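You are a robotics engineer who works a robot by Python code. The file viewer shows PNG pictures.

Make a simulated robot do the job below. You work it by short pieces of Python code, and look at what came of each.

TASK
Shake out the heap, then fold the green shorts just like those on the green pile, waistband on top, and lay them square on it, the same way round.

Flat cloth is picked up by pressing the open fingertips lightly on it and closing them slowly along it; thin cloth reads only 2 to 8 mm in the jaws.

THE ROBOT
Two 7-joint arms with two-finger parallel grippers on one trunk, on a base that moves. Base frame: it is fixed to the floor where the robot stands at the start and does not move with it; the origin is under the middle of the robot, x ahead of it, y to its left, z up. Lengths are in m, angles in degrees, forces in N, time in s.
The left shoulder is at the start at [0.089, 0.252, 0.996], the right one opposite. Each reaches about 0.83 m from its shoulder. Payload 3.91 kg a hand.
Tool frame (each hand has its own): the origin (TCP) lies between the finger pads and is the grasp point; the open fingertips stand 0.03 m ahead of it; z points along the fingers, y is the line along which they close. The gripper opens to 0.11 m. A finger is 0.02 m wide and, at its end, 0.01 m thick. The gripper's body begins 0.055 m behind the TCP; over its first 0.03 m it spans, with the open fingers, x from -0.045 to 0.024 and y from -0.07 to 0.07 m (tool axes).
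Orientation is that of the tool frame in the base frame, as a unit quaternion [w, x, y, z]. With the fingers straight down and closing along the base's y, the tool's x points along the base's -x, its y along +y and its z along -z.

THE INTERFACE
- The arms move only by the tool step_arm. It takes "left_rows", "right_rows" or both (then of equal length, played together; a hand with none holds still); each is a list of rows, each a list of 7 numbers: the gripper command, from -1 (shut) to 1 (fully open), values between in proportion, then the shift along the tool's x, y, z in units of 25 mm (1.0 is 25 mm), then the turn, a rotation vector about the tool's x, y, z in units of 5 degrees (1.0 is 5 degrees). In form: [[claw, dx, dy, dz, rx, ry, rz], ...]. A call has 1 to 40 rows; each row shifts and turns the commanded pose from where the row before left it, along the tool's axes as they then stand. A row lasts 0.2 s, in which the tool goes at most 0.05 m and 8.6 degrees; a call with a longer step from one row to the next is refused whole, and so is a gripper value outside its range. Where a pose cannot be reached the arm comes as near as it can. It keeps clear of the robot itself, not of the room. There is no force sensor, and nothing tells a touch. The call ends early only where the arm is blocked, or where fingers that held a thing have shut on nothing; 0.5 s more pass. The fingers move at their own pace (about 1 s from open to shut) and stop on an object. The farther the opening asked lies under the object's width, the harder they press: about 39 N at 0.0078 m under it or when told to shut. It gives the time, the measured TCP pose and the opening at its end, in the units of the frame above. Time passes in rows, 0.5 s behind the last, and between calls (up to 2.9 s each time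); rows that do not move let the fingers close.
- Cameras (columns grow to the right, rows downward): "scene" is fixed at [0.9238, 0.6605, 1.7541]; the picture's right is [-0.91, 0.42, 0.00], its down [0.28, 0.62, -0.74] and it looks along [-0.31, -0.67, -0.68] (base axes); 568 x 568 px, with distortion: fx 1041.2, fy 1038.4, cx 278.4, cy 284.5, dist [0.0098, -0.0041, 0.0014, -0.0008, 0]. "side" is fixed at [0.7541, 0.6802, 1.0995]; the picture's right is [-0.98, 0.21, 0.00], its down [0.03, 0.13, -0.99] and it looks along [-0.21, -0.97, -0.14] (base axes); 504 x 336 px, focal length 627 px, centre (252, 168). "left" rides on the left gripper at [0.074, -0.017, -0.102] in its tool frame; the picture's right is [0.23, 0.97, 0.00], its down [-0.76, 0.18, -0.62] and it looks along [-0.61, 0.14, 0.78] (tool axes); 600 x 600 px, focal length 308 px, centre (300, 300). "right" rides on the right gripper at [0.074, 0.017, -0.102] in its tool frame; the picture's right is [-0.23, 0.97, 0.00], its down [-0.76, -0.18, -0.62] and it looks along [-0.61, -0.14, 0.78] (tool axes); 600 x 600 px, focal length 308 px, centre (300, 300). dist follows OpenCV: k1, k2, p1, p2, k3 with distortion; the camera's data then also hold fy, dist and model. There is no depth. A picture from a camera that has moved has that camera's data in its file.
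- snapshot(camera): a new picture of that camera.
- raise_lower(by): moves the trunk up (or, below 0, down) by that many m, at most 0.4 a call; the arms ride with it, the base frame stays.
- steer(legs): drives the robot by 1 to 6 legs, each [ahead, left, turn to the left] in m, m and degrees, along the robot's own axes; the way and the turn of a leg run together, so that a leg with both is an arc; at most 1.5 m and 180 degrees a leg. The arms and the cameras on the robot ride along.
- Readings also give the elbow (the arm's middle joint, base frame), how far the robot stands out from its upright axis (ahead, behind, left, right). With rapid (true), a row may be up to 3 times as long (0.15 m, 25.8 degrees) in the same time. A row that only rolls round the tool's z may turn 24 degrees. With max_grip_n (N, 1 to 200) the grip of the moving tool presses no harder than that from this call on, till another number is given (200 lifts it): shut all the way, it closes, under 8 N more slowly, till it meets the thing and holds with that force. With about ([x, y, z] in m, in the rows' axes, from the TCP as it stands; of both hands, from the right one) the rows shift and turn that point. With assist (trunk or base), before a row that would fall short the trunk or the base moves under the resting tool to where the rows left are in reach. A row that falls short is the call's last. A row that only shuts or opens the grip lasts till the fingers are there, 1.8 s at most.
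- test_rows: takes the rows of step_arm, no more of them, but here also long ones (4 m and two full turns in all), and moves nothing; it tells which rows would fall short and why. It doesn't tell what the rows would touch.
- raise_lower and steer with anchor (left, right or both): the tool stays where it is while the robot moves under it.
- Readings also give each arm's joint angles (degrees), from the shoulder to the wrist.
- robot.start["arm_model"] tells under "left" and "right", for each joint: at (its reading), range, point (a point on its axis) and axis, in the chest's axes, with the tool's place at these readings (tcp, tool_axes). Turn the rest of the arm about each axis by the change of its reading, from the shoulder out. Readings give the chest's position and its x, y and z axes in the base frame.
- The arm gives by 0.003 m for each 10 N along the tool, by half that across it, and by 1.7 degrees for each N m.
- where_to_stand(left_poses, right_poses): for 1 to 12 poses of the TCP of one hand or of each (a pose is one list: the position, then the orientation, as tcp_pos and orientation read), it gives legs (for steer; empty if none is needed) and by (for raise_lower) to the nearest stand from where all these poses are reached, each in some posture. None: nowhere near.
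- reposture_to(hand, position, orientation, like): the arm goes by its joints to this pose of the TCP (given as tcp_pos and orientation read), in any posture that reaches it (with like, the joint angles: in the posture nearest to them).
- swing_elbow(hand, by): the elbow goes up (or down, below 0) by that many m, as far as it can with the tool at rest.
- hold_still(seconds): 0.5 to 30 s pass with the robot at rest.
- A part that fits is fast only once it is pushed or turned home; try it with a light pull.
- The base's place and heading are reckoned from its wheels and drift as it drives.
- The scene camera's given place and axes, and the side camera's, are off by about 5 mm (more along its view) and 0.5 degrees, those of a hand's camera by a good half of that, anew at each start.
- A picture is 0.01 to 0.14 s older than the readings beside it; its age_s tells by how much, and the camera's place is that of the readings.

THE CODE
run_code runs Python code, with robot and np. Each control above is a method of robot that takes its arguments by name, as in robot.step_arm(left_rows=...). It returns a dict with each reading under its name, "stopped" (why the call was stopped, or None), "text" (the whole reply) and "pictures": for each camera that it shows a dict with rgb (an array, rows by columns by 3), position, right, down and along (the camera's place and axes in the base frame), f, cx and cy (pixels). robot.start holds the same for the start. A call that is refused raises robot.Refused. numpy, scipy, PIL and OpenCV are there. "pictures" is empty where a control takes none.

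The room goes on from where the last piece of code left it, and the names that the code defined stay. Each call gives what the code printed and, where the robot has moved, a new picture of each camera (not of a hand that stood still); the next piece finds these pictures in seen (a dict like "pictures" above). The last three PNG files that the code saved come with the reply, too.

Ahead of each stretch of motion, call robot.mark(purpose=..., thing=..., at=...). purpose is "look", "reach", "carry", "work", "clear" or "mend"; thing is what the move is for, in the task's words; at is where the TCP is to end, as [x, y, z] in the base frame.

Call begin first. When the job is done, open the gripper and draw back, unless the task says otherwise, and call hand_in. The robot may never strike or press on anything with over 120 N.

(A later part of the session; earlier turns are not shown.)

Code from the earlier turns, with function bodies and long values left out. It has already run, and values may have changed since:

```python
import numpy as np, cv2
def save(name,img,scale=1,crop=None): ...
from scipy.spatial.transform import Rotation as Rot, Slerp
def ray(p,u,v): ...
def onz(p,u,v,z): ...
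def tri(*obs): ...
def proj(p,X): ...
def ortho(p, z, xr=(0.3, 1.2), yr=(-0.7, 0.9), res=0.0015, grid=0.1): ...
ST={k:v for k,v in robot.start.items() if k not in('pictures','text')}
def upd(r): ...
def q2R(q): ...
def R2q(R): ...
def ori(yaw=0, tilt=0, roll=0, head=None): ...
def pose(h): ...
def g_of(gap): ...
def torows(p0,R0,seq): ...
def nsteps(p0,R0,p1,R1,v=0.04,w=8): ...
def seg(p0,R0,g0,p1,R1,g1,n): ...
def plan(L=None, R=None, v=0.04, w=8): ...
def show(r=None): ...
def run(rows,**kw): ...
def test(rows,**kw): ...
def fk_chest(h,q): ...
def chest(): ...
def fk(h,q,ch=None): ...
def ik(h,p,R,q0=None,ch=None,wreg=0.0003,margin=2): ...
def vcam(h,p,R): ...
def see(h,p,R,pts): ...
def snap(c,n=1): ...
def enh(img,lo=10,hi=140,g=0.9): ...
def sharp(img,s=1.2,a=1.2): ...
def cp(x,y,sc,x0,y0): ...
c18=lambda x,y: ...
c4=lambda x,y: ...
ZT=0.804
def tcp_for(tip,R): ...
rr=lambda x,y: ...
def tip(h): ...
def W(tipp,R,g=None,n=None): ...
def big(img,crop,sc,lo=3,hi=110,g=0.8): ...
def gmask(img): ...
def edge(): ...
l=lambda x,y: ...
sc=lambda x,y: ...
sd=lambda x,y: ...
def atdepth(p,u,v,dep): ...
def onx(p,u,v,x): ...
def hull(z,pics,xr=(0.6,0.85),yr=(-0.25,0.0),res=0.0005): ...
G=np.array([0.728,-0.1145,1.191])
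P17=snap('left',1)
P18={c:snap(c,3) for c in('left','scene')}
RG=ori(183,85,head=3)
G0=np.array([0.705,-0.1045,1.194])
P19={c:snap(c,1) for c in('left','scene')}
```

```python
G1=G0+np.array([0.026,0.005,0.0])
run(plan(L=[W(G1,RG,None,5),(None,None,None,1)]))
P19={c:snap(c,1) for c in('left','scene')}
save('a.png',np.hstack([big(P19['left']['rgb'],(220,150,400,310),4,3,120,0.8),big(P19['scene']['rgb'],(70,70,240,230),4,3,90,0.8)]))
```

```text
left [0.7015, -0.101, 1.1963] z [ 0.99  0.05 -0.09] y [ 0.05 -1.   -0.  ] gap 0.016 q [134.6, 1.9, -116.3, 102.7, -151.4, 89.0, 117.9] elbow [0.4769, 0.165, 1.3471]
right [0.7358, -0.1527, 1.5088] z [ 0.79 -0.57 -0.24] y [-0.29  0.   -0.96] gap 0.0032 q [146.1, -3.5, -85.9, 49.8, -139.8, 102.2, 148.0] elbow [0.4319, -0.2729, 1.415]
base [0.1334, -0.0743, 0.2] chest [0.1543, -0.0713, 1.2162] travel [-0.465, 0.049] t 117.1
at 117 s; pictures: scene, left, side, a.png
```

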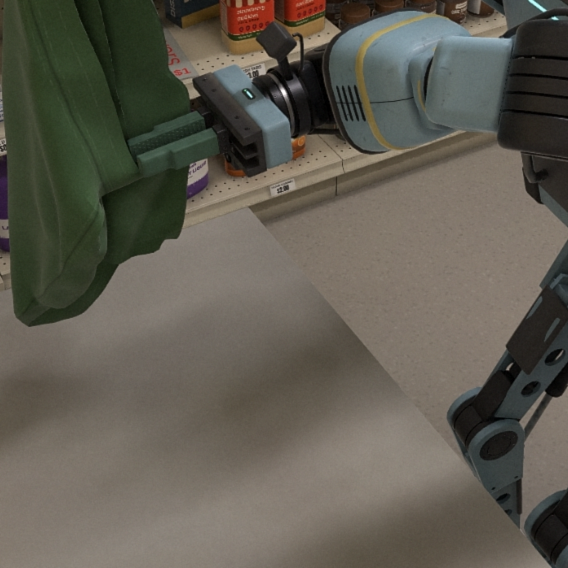

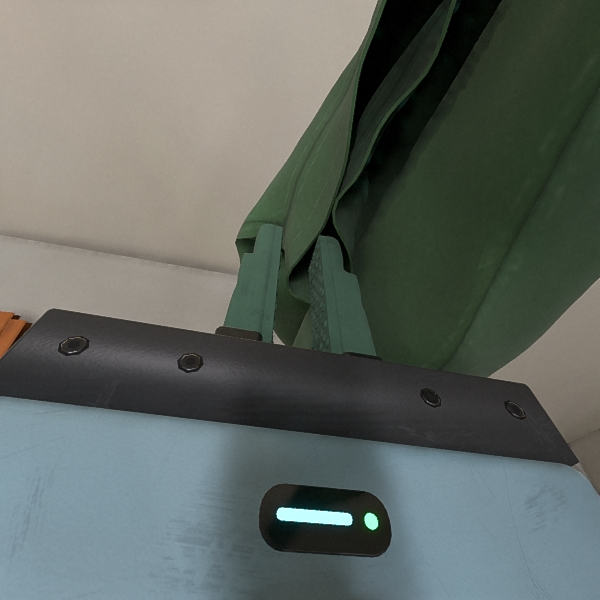

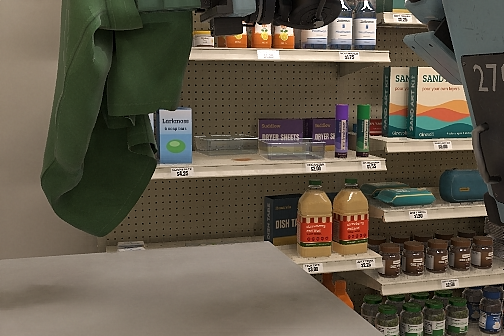

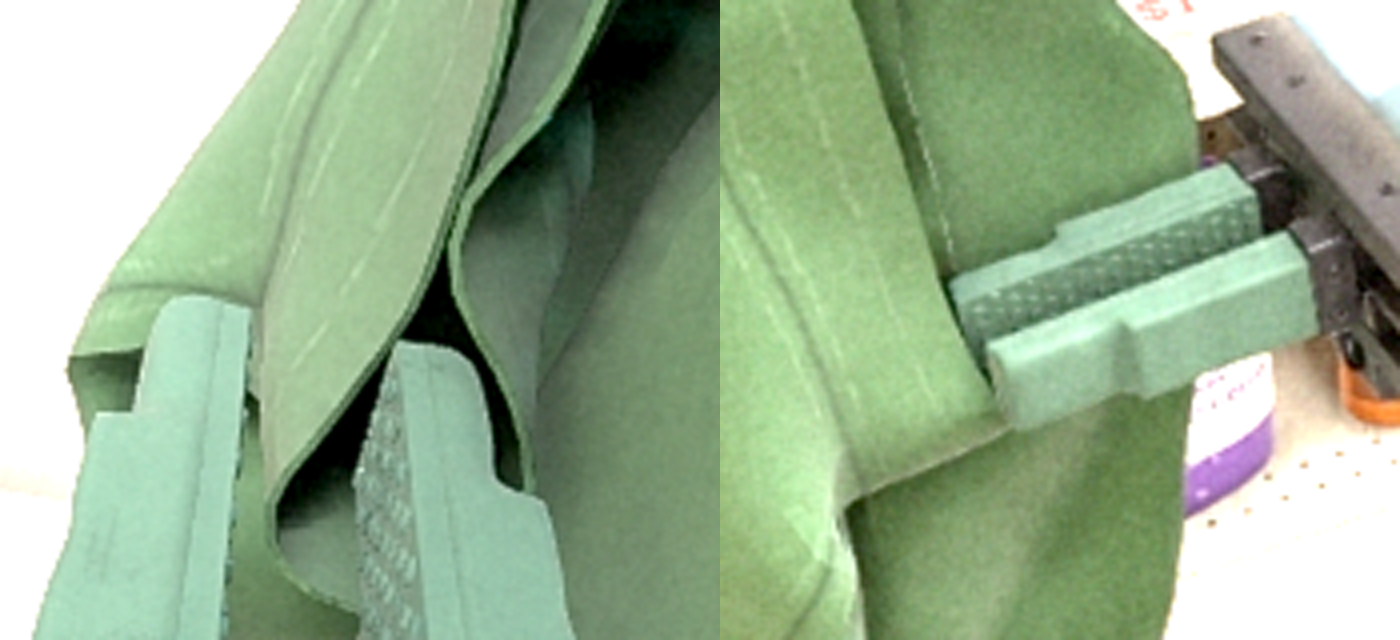

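```python
G2=G1+np.array([0.0,-0.002,-0.007])
run(plan(L=[W(G2,RG,None,1),(None,None,None,2)]))
P19={c:snap(c,1) for c in('left','scene')}
save('a.png',np.hstack([big(P19['left']['rgb'],(220,150,400,310),4,3,120,0.8),big(P19['scene']['rgb'],(70,70,240,230),4,3,90,0.8)]))
```

```text
left [0.7008, -0.1029, 1.1899] z [ 1.    0.05 -0.08] y [ 0.05 -1.    0.01] gap 0.016 q [133.6, 1.5, -116.5, 102.5, -152.4, 89.5, 118.9] elbow [0.48, 0.1629, 1.342]
right [0.7355, -0.1526, 1.5088] z [ 0.79 -0.57 -0.24] y [-0.29  0.   -0.96] gap 0.0032 q [146.0, -3.5, -85.9, 49.8, -139.8, 102.2, 148.0] elbow [0.4319, -0.2729, 1.415]
base [0.1334, -0.0743, 0.2] chest [0.1541, -0.0713, 1.2162] travel [-0.465, 0.049] t 119.0
at 119 s; pictures: scene, left, side, a.png
```

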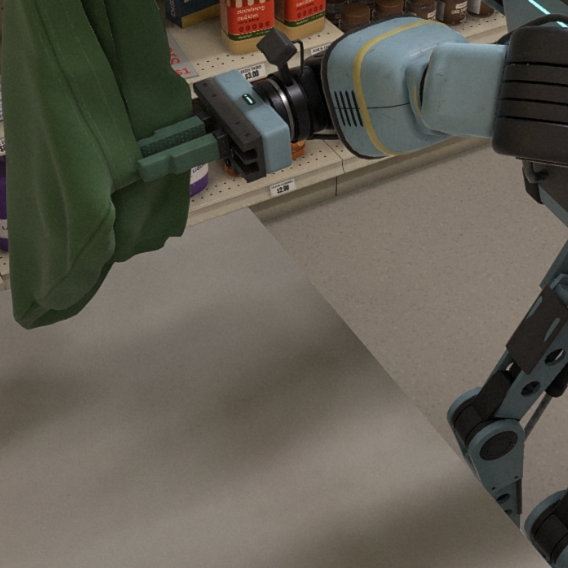

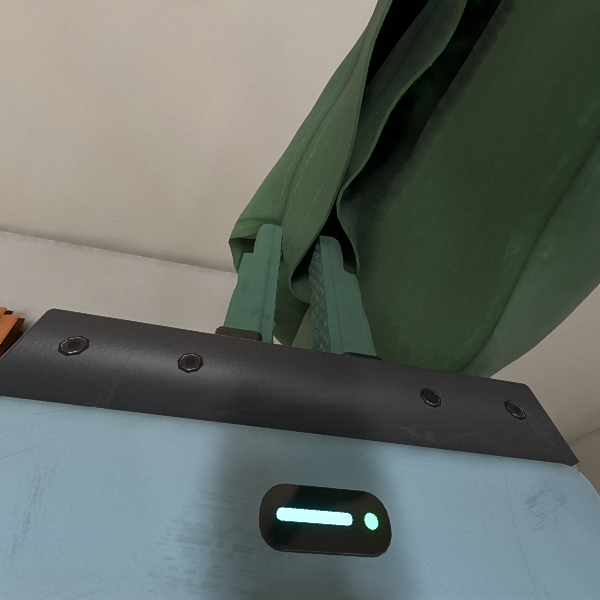

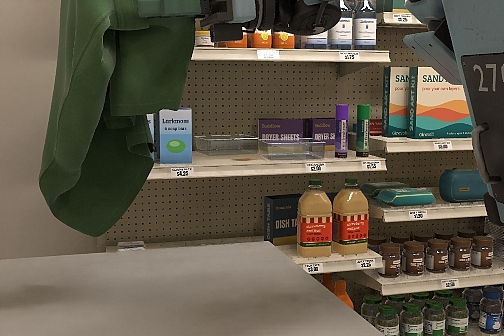

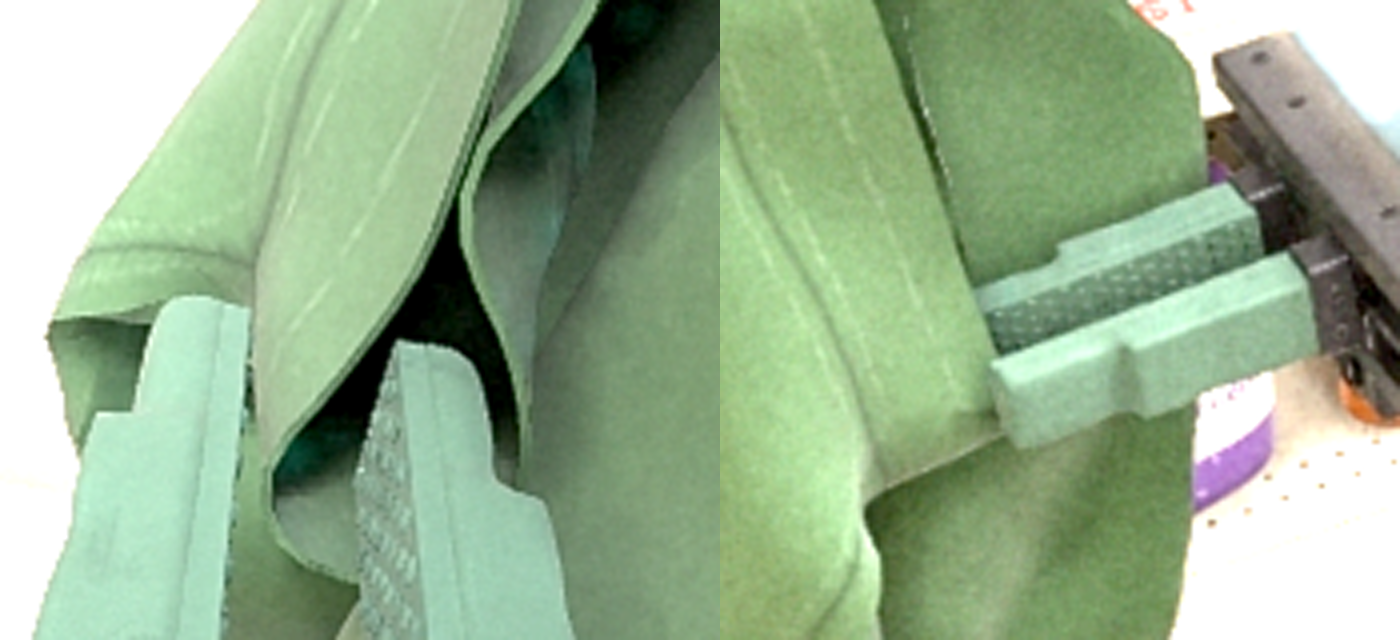

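```python
G3=G2+np.array([-0.002,0.009,0.003])
run(plan(L=[W(G3,RG,g_of(0.036),1),(None,None,None,3)]))
P19={c:snap(c,1) for c in('left','scene')}
save('a.png',np.hstack([big(P19['left']['rgb'],(220,150,400,310),4,3,120,0.8),big(P19['scene']['rgb'],(70,70,240,230),4,3,90,0.8)]))
```

```text
left [0.6991, -0.0948, 1.1928] z [ 0.99  0.05 -0.09] y [ 0.05 -1.    0.  ] gap 0.0356 q [134.2, 3.0, -116.3, 104.2, -152.0, 89.4, 118.5] elbow [0.4781, 0.1712, 1.345]
right [0.7357, -0.1529, 1.5087] z [ 0.79 -0.57 -0.24] y [-0.29  0.   -0.96] gap 0.0032 q [146.0, -3.5, -85.9, 49.8, -139.8, 102.2, 148.0] elbow [0.4319, -0.2729, 1.415]
base [0.1334, -0.0743, 0.2] chest [0.1542, -0.0715, 1.2162] travel [-0.465, 0.049] t 123.2
at 123 s; pictures: scene, left, side, a.png
```

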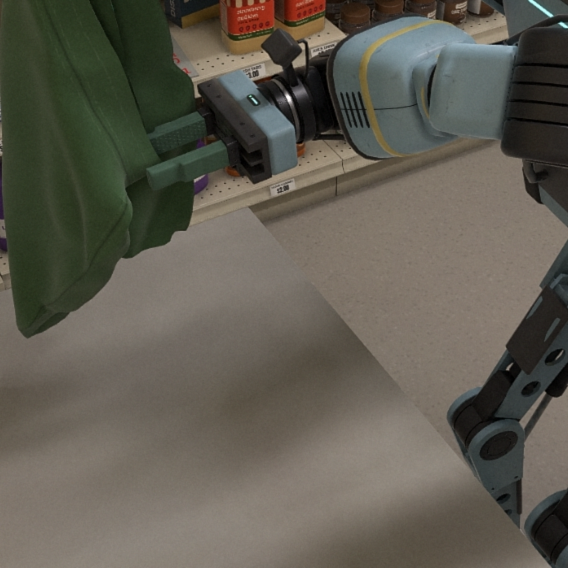

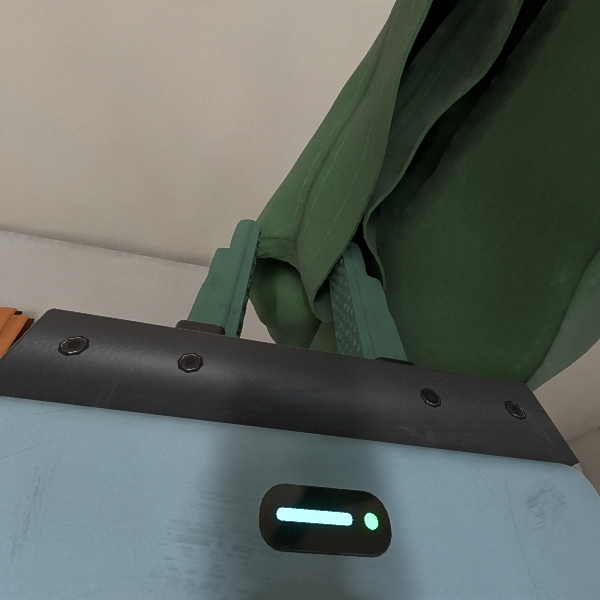

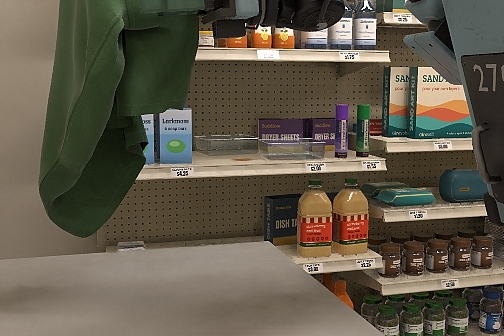

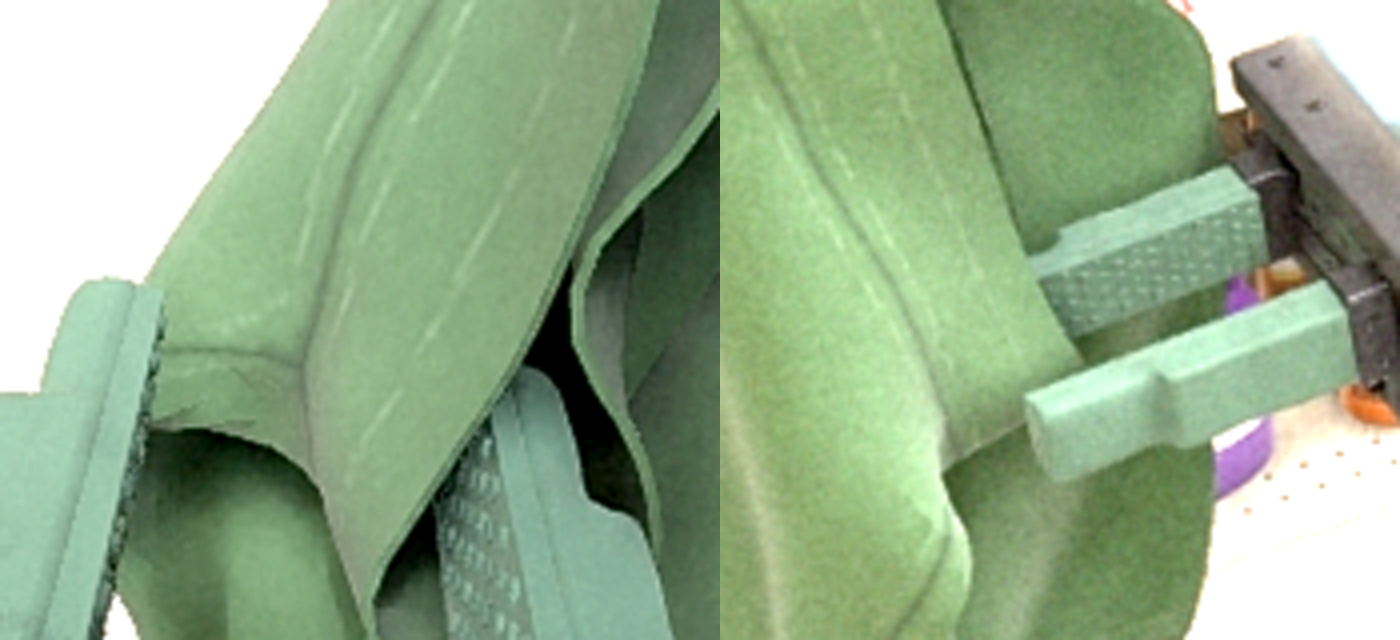

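```python
G4=G3+np.array([0.007,-0.012,0.0])
run(plan(L=[W(G4,RG,-1,2),(None,None,-1,1)]))
P19={c:snap(c,1) for c in('left','scene')}
save('a.png',np.hstack([big(P19['left']['rgb'],(220,150,400,310),4,3,120,0.8),big(P19['scene']['rgb'],(70,70,240,230),4,3,90,0.8)]))
def rz(a): return Rot.from_euler('z',a,degrees=True)
def mix(Ra,Rb,t): return Ra*Rot.from_rotvec((Ra.inv()*Rb).as_rotvec()*t)
RLh=ori(180,65,head=0)*rz(90);RRh=ori(185,65,head=5)
tl,tr=tip('left'),tip('right');Rl0,Rr0=pose('left')[1],pose('right')[1]
tr1=np.array([0.74,-0.245,1.42]);v0=tl-tr;v1=np.array([0,0.32,0.]);print(np.linalg.norm(v0))
L=[];R=[]
for t in(0.25,0.5,0.75,1):
    v=v0*(1-t)+v1*t;v*=0.318/np.linalg.norm(v);pr=tr+(tr1-tr)*t
    L.append(W(pr+v,mix(Rl0,RLh,t)));R.append(W(pr,mix(Rr0,RRh,t)))
rows=plan(L=L,R=R);t=robot.test_rows(**rows);print(t['text'])
if 'every row' in t['text'] and ST['left_finger_gap']>0.0008:
    robot.mark(purpose='work',thing='green shorts (spread the waistband)',at=L[-1][0].tolist())
    run(rows)
```

```text
left [0.7062, -0.1059, 1.1923] z [ 0.99  0.05 -0.09] y [ 0.05 -1.   -0.01] gap 0.002 q [133.5, 1.3, -116.2, 101.1, -152.0, 88.5, 117.4] elbow [0.48, 0.1611, 1.341]
right [0.7357, -0.1527, 1.5088] z [ 0.79 -0.57 -0.24] y [-0.29  0.   -0.96] gap 0.0032 q [146.0, -3.5, -85.9, 49.8, -139.8, 102.2, 148.0] elbow [0.4319, -0.2729, 1.415]
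base [0.1334, -0.0743, 0.2] chest [0.1542, -0.0714, 1.2162] travel [-0.465, 0.049] t 124.9
0.3195318138480282
every row is in reach
left [0.7111, 0.0732, 1.4334] z [ 0.91  0.01 -0.42] y [-0.42 -0.   -0.91] gap 0.002 q [154.2, 30.7, -99.2, 92.4, -108.1, 72.7, -23.9] elbow [0.3849, 0.3248, 1.424]
right [0.7124, -0.2475, 1.4336] z [ 0.9   0.07 -0.42] y [ 0.08 -1.    0.01] gap 0.0032 q [146.4, 37.4, -88.5, 94.1, -110.2, 73.6, 56.1] elbow [0.3941, -0.5019, 1.387]
base [0.1334, -0.0743, 0.2] chest [0.1541, -0.0715, 1.2163] travel [-0.465, 0.049] t 129.4
at 129 s; pictures: scene, right, left, side, a.png
```

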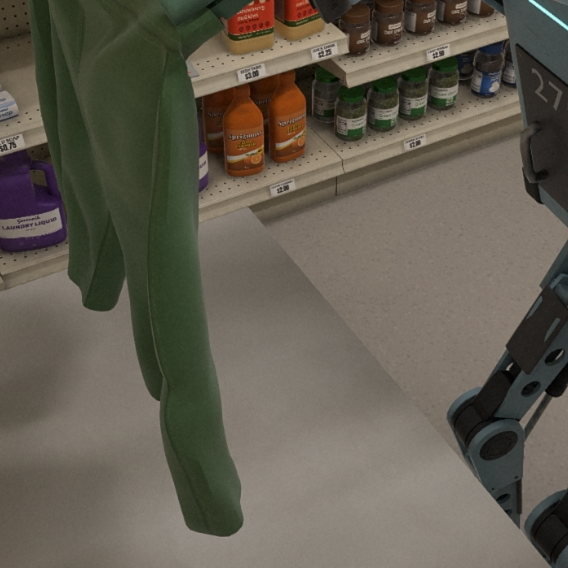

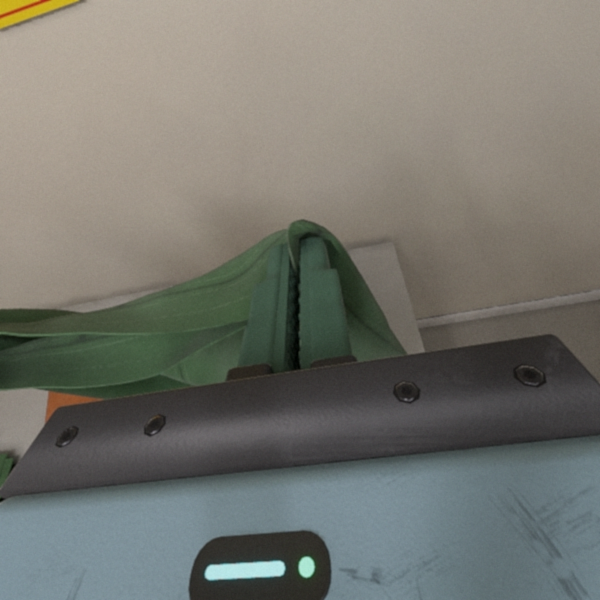

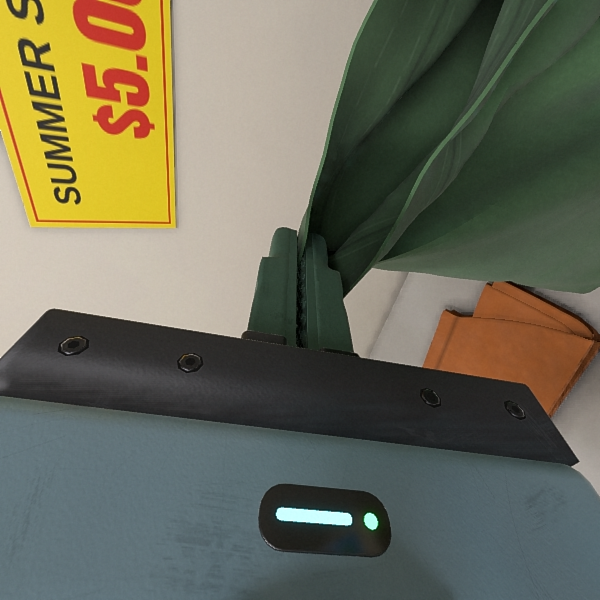

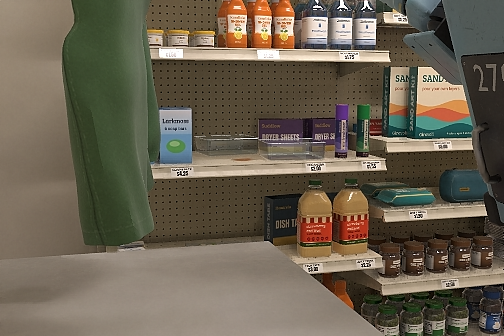

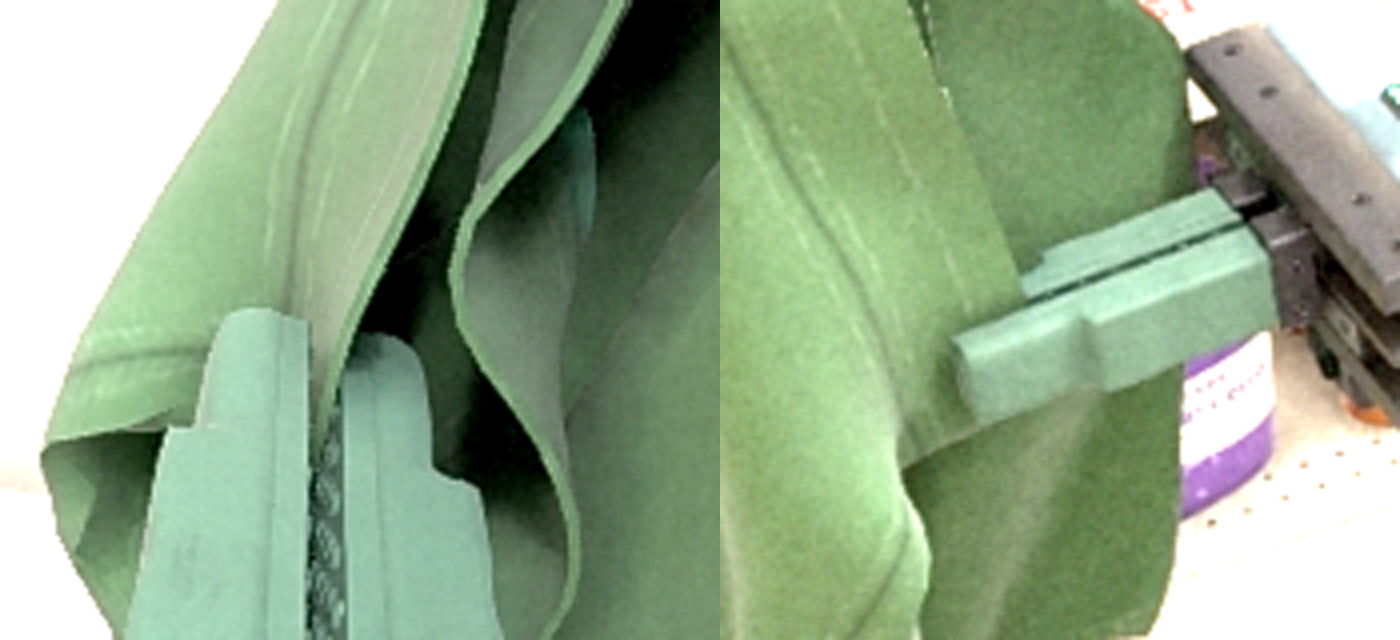

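```python
def rowsfrom(seqs): return {h+'_rows':torows(*pose(h),s_) for h,s_ in seqs.items()}
off=[(0,0,-0.03)]+[(0.04,0,0.09),(0.04,0,0.09),(-0.03,0,-0.03),(-0.03,0,-0.03)]*3+[(0,0,-0.01),(0,0,0)]
seqs={h:[(pose(h)[0]+np.array(o),pose(h)[1],-1) for o in off] for h in('left','right')}
rows=rowsfrom(seqs);t=robot.test_rows(**rows);print(t['text'])
if 'every row' in t['text']:
    robot.mark(purpose='work',thing='green shorts (shake out)',at=ST['right_tcp_pos'])
    run(rows,rapid=True)
```

```text
every row is in reach
left [0.7104, 0.0734, 1.4324] z [ 0.91  0.01 -0.42] y [-0.42 -0.01 -0.91] gap 0.002 q [151.2, 31.1, -95.3, 92.7, -110.4, 75.0, -24.5] elbow [0.3929, 0.3269, 1.415]
right [0.7122, -0.2472, 1.4338] z [ 0.9   0.07 -0.42] y [ 0.08 -1.    0.  ] gap 0.0032 q [146.5, 37.4, -88.8, 94.0, -110.0, 73.3, 56.4] elbow [0.393, -0.5019, 1.3881]
base [0.1334, -0.0743, 0.2] chest [0.1535, -0.0715, 1.2169] travel [-0.465, 0.049] t 138.8
at 139 s; pictures: scene, side
```

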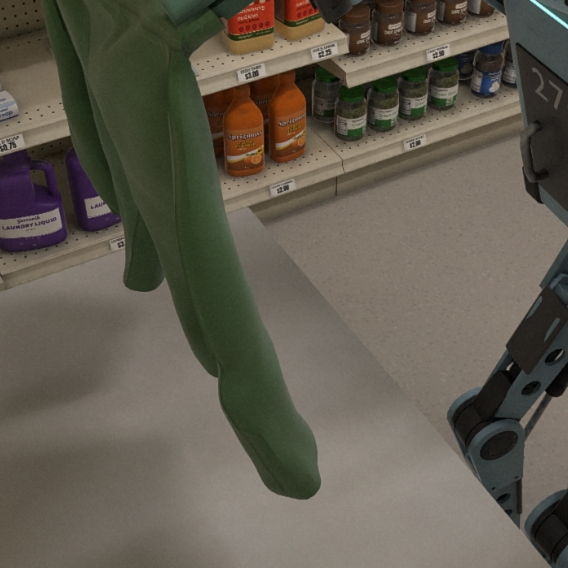

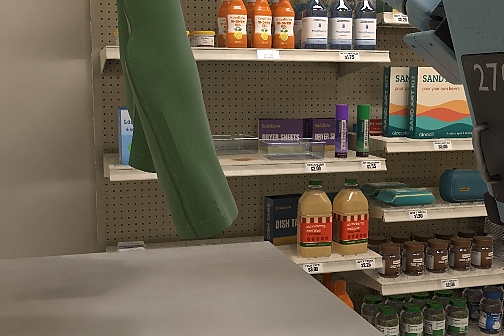

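```python
robot.mark(purpose='carry',thing='green shorts (lay flat on the table)',at=[0.50,-0.06,0.85])
r=upd(robot.steer(legs=[[0.065,0.02,0]]));show(r)
def RLt(t): return ori(180,t,head=0)*rz(90)
def RRt(t): return ori(182,t,head=2)
path=[(1.00,1.31,78),(1.0,1.27,76),(0.80,1.06,60),(0.60,0.865,42),(0.515,0.828,33)]
yl,yr=0.102,-0.222
L=[W((x,yl,z),RLt(t)) for x,z,t in path];R=[W((x,yr,z-(0.006 if z<0.85 else 0)),RRt(t)) for x,z,t in path]
print(robot.test_rows(**plan(L=L,R=R))['text'])
for h,X in(('left',L),('right',R)):
    q=None
    for w in X: q,e,a=ik(h,w[0],w[1],q);print(h,q,e,a)
```

```text
left [0.7724, 0.0936, 1.4343] z [ 0.91  0.01 -0.42] y [-0.42 -0.   -0.91] gap 0.002 q [151.3, 31.2, -95.3, 92.7, -110.3, 75.1, -24.6] elbow [0.4571, 0.3469, 1.415]
right [0.7753, -0.2271, 1.4344] z [ 0.9   0.08 -0.42] y [ 0.08 -1.    0.  ] gap 0.0032 q [146.5, 37.4, -88.8, 94.1, -110.0, 73.3, 56.4] elbow [0.4581, -0.4809, 1.3879]
base [0.1988, -0.0507, 0.1] chest [0.2167, -0.0518, 1.2174] travel [-0.466, 0.048] t 140.6
every row is in reach
left [ 129.1   19.8 -102.9   63.3 -138.    44.8  -18.8] 0.0 0.0
left [ 126.5   20.6 -103.7   65.6 -140.2   45.2  -16. ] 0.0 0.0
left [ 118.2   38.1 -109.7  116.4 -151.6   71.     7.4] 0.0 0.0
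left [ 107.2   31.3 -132.3  135.2 -162.    82.9   34.9] 0.0 0.0
left [  99.6   29.3 -134.4  140.6 -161.9   87.9   39.3] 0.0 0.0
right [ 125.4   23.5  -95.5   64.9 -139.3   44.3   64.7] 0.0 0.0
right [ 122.7   24.4  -96.4   67.  -141.5   44.5   67.3] 0.0 0.0
right [ 112.    43.4 -102.6  117.6 -153.3   69.6   89.9] 0.0 0.0
right [ 117.9   25.6 -145.   136.3 -162.    76.   135.1] 0.0015 1.0
right [ 107.9   24.4 -145.   140.8 -162.    81.8  137.3] 0.0021 1.3
at 141 s; pictures: scene, right, left, side
```

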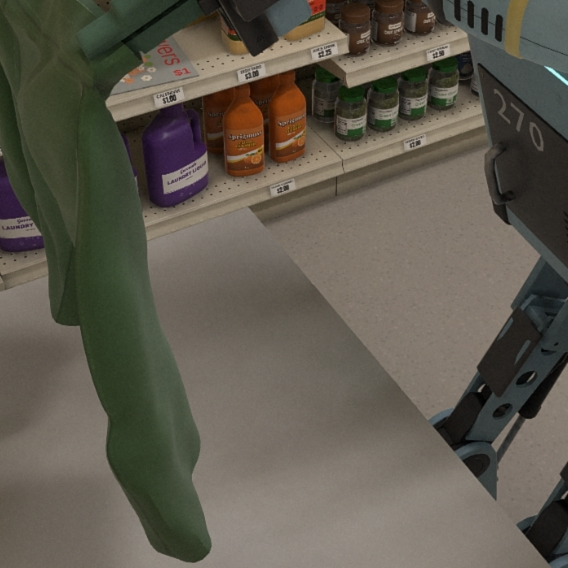

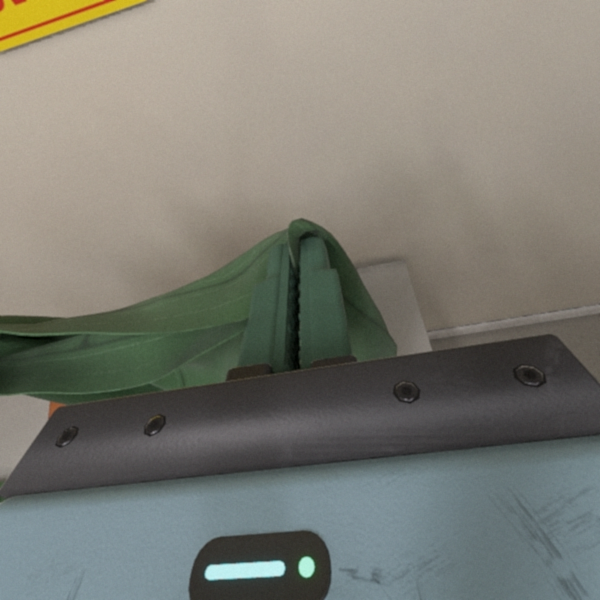

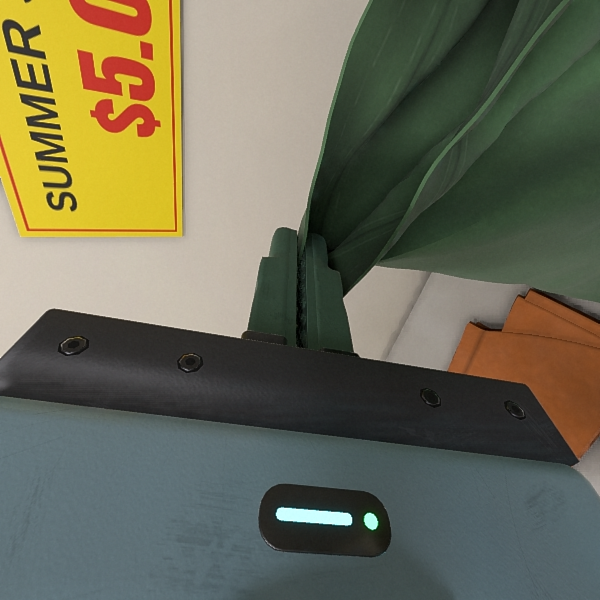

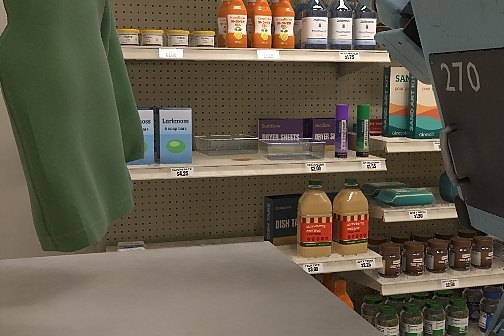

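```python
far=onz(seen['right'],408,263,ZT);print('far corner',far)
if far[0]>1.15:
    run(plan(L=L[:1],R=R[:1],v=0.03));upd(robot.hold_still(seconds=2))
    run(plan(L=L[1:4],R=R[1:4],v=0.035))
```

```text
far corner [ 1.1604 -0.3942  0.804 ]
left [0.9731, 0.1027, 1.315] z [ 0.98  0.   -0.21] y [-0.21  0.   -0.98] gap 0.002 q [129.4, 19.8, -103.0, 63.3, -137.6, 44.8, -19.1] elbow [0.5401, 0.2861, 1.322]
right [0.973, -0.2217, 1.3157] z [ 0.98  0.04 -0.21] y [ 0.04 -1.   -0.  ] gap 0.0032 q [125.5, 23.6, -95.2, 65.0, -139.5, 44.4, 64.7] elbow [0.5409, -0.4091, 1.3031]
base [0.1991, -0.0507, 0.1] chest [0.2191, -0.0513, 1.2165] travel [-0.466, 0.048] t 145.9
left [0.5829, 0.1008, 0.8864] z [ 0.67 -0.   -0.74] y [-0.74 -0.   -0.67] gap 0.002 q [100.2, 35.6, -124.8, 134.7, -163.8, 85.0, 27.5] elbow [0.517, 0.374, 1.1571]
right [0.5799, -0.2227, 0.8883] z [ 0.67  0.02 -0.74] y [ 0.03 -1.   -0.  ] gap 0.0032 q [117.2, 26.6, -145.1, 136.8, -164.0, 76.6, 135.1] elbow [0.5422, -0.437, 1.2369]
base [0.199, -0.0507, 0.1] chest [0.218, -0.0516, 1.2178] travel [-0.466, 0.048] t 152.9
at 153 s; pictures: scene, right, left, side
```

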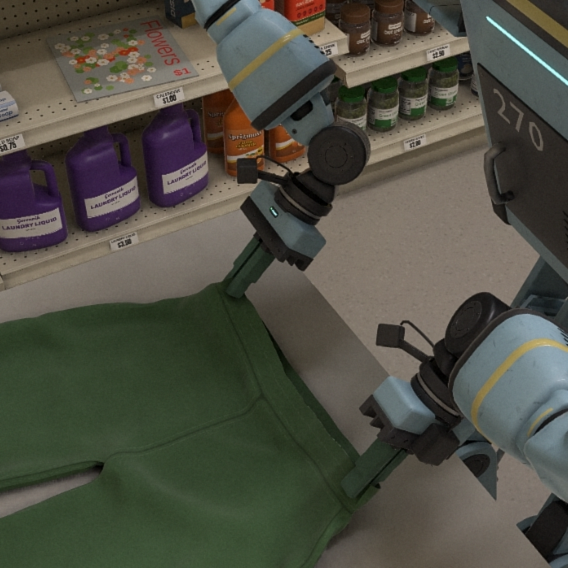

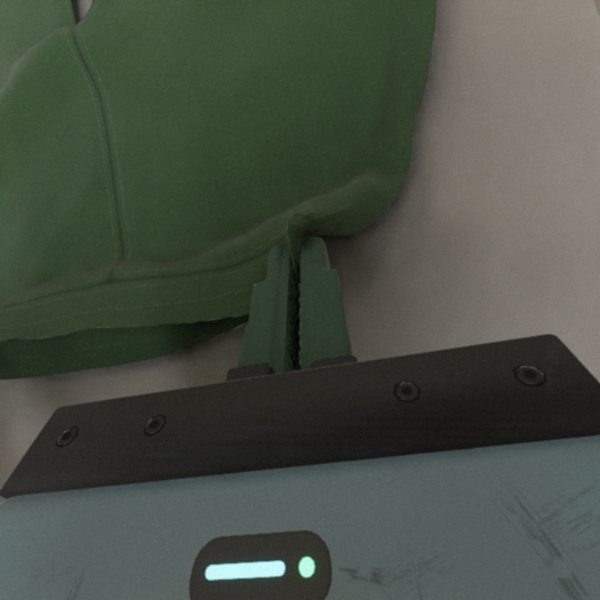

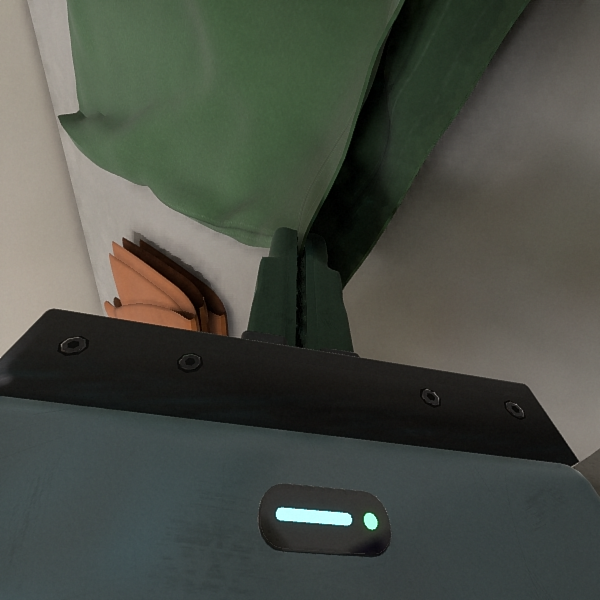

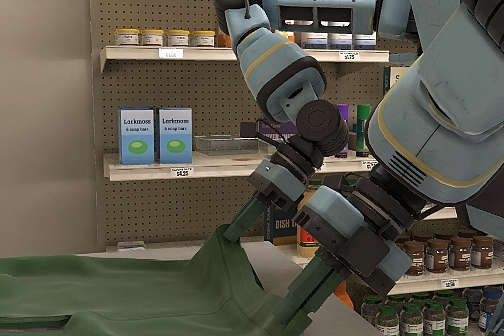

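```python
L=[W((0.535,yl,0.85),RLt(36)),W((0.512,yl,0.826),RLt(35),None,2)];R=[W((0.535,yr,0.845),RRt(34)),W((0.507,yr,0.816),RRt(28),None,2)]
rows=plan(L=L,R=R,v=0.03);t=robot.test_rows(**rows);print(t['text'])
if 'every row' in t['text']: run(rows)
```

```text
every row is in reach
left [0.4945, 0.101, 0.8501] z [ 0.58 -0.   -0.82] y [-0.82 -0.   -0.58] gap 0.002 q [101.7, 24.2, -139.6, 140.9, -163.8, 89.7, 46.3] elbow [0.5441, 0.32, 1.154]
right [0.4933, -0.223, 0.8428] z [ 0.47  0.01 -0.88] y [ 0.03 -1.    0.  ] gap 0.0032 q [97.3, 36.9, -132.4, 140.9, -161.5, 82.6, 120.8] elbow [0.5089, -0.485, 1.1389]
base [0.199, -0.0507, 0.1] chest [0.2183, -0.0516, 1.2168] travel [-0.466, 0.048] t 155.3
at 155 s; pictures: scene, right, left, side
```

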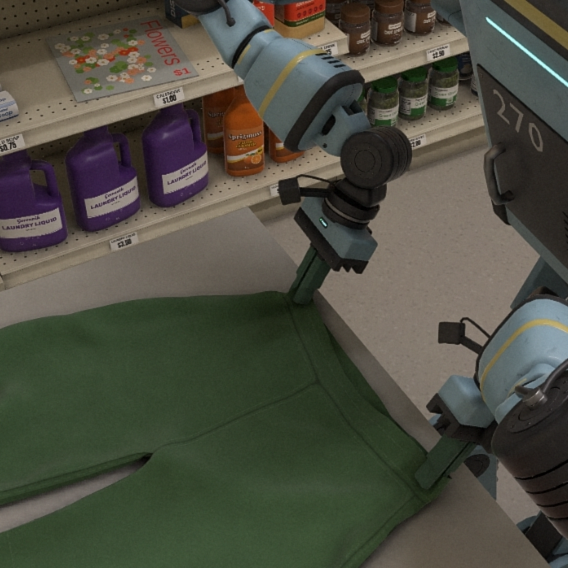

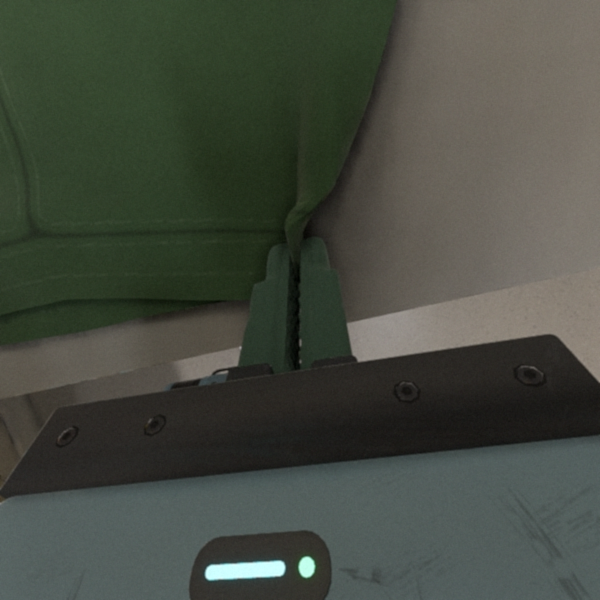

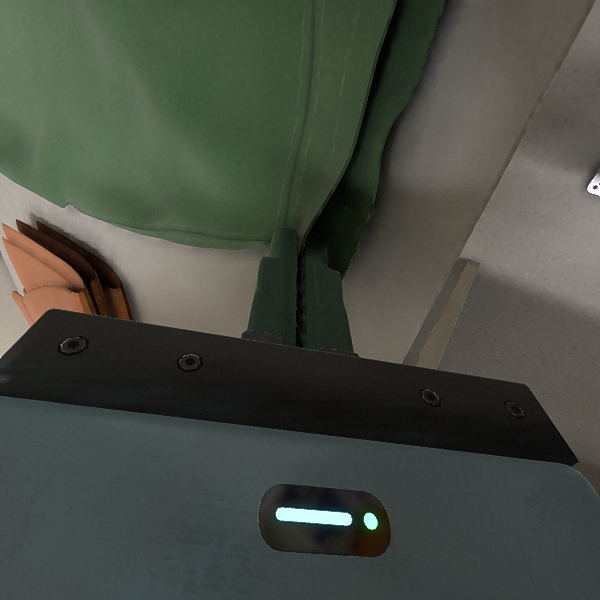

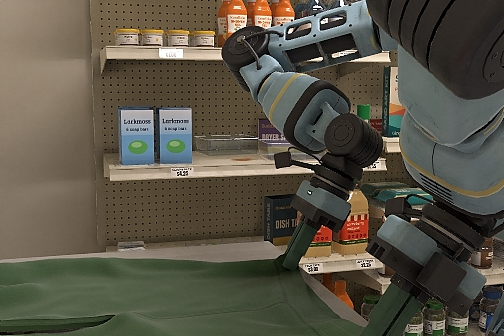

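```python
L=[(None,None,g_of(0.022),2),W((0.483,0.104,0.842),RLt(27),None,2),W((0.49,0.11,0.90),RLt(25)*rz(-15),g_of(0.04)),((0.54,0.12,1.06),ori(180,30,head=0),g_of(0.06))]
R=[(None,None,g_of(0.04),2),W((0.497,-0.225,0.845),RRt(26),None,2),W((0.50,-0.22,0.91),RRt(26),g_of(0.05)),((0.68,-0.10,1.19),ori(180,33,head=5),g_of(0.06))]
rows=plan(L=L,R=R);t=robot.test_rows(**rows);print(t['text'])
if 'every row' in t['text']:
    robot.mark(purpose='clear',thing='green shorts',at=[0.68,-0.10,1.19])
    run(rows)
    P20={c:snap(c,3) for c in('left','right','scene')}
    xr,yr_=(0.40,1.10),(-0.45,0.35)
    save('a.png',enh(ortho(P20['right'],0.812,xr,yr_,0.0008,0.05),5,170,0.8));save('b.png',enh(ortho(P20['left'],0.812,xr,yr_,0.0008,0.05),5,170,0.8));save('c.png',enh(ortho(P20['scene'],0.825,xr,yr_,0.0008,0.05),5,170,0.8))
```

```text
left hand would fall short: row 4, 5, 6, 7, 8, 9, 10, 11, 12, 13, 15 (row 4: joint 4 at its end (1 is at the shoulder); short by 0.014 m and 3.0 degrees; the last pose is in reach with the trunk moved by -0.4 m; with assist the robot looks for a place from which the rows are in reach)
right hand would fall short: row 4, 5, 6 (row 4: joint 4 at its end (1 is at the shoulder); short by 0.012 m and 1.0 degrees; another posture of the arm reaches the last pose; with assist the robot looks for a place from which the rows are in reach)
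at 155 s; pictures: scene, side
```

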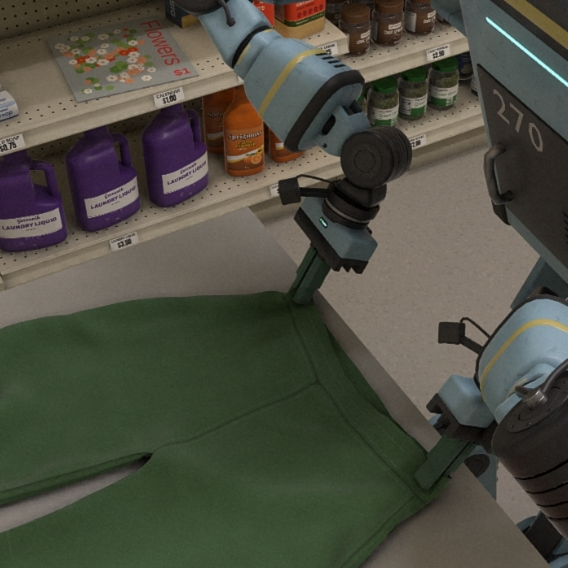

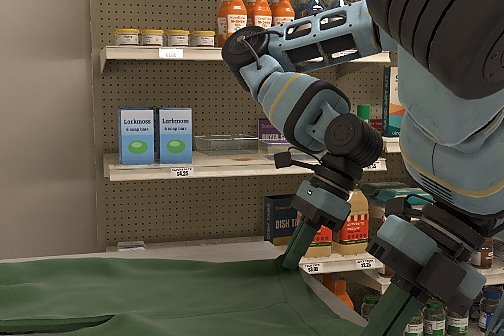

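```python
L=[(None,None,g_of(0.022),2),W((0.485,0.102,0.838),RLt(16),None,2),W((0.505,0.10,0.90),RLt(5)*rz(-10),g_of(0.04)),((0.61,0.10,1.06),ori(180,28,head=0),g_of(0.06))]
R=[(None,None,g_of(0.04),2),W((0.503,-0.223,0.845),RRt(17),None,2),W((0.52,-0.215,0.91),RRt(12),g_of(0.05)),((0.70,-0.12,1.19),ori(180,33,head=5),g_of(0.06))]
rows=plan(L=L,R=R);t=robot.test_rows(**rows);print(t['text'])
if 'every row' in t['text']:
    robot.mark(purpose='clear',thing='green shorts',at=[0.70,-0.12,1.19])
    run(rows)
    P20={c:snap(c,3) for c in('left','right','scene')}
    xr,yr_=(0.40,1.10),(-0.45,0.35)
    save('a.png',enh(ortho(P20['right'],0.812,xr,yr_,0.0008,0.05),5,170,0.8));save('b.png',enh(ortho(P20['left'],0.812,xr,yr_,0.0008,0.05),5,170,0.8));save('c.png',enh(ortho(P20['scene'],0.82,xr,yr_,0.0008,0.05),5,170,0.8))
```

```text
every row is in reach
left [0.6093, 0.0998, 1.0604] z [ 0.47  0.   -0.88] y [ 0. -1.  0.] gap 0.0608 q [121.2, 42.6, -100.5, 134.9, -112.0, 83.6, 94.6] elbow [0.4961, 0.4049, 1.2672]
right [0.7006, -0.1189, 1.1882] z [ 0.54  0.04 -0.84] y [ 0.01 -1.   -0.04] gap 0.0592 q [134.5, 26.5, -97.0, 108.2, -97.8, 80.1, 83.3] elbow [0.5171, -0.4249, 1.3481]
base [0.199, -0.0507, 0.1] chest [0.2181, -0.0512, 1.2176] travel [-0.466, 0.048] t 160.4
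at 160 s; pictures: scene, right, left, side, a.png, b.png, c.png
```

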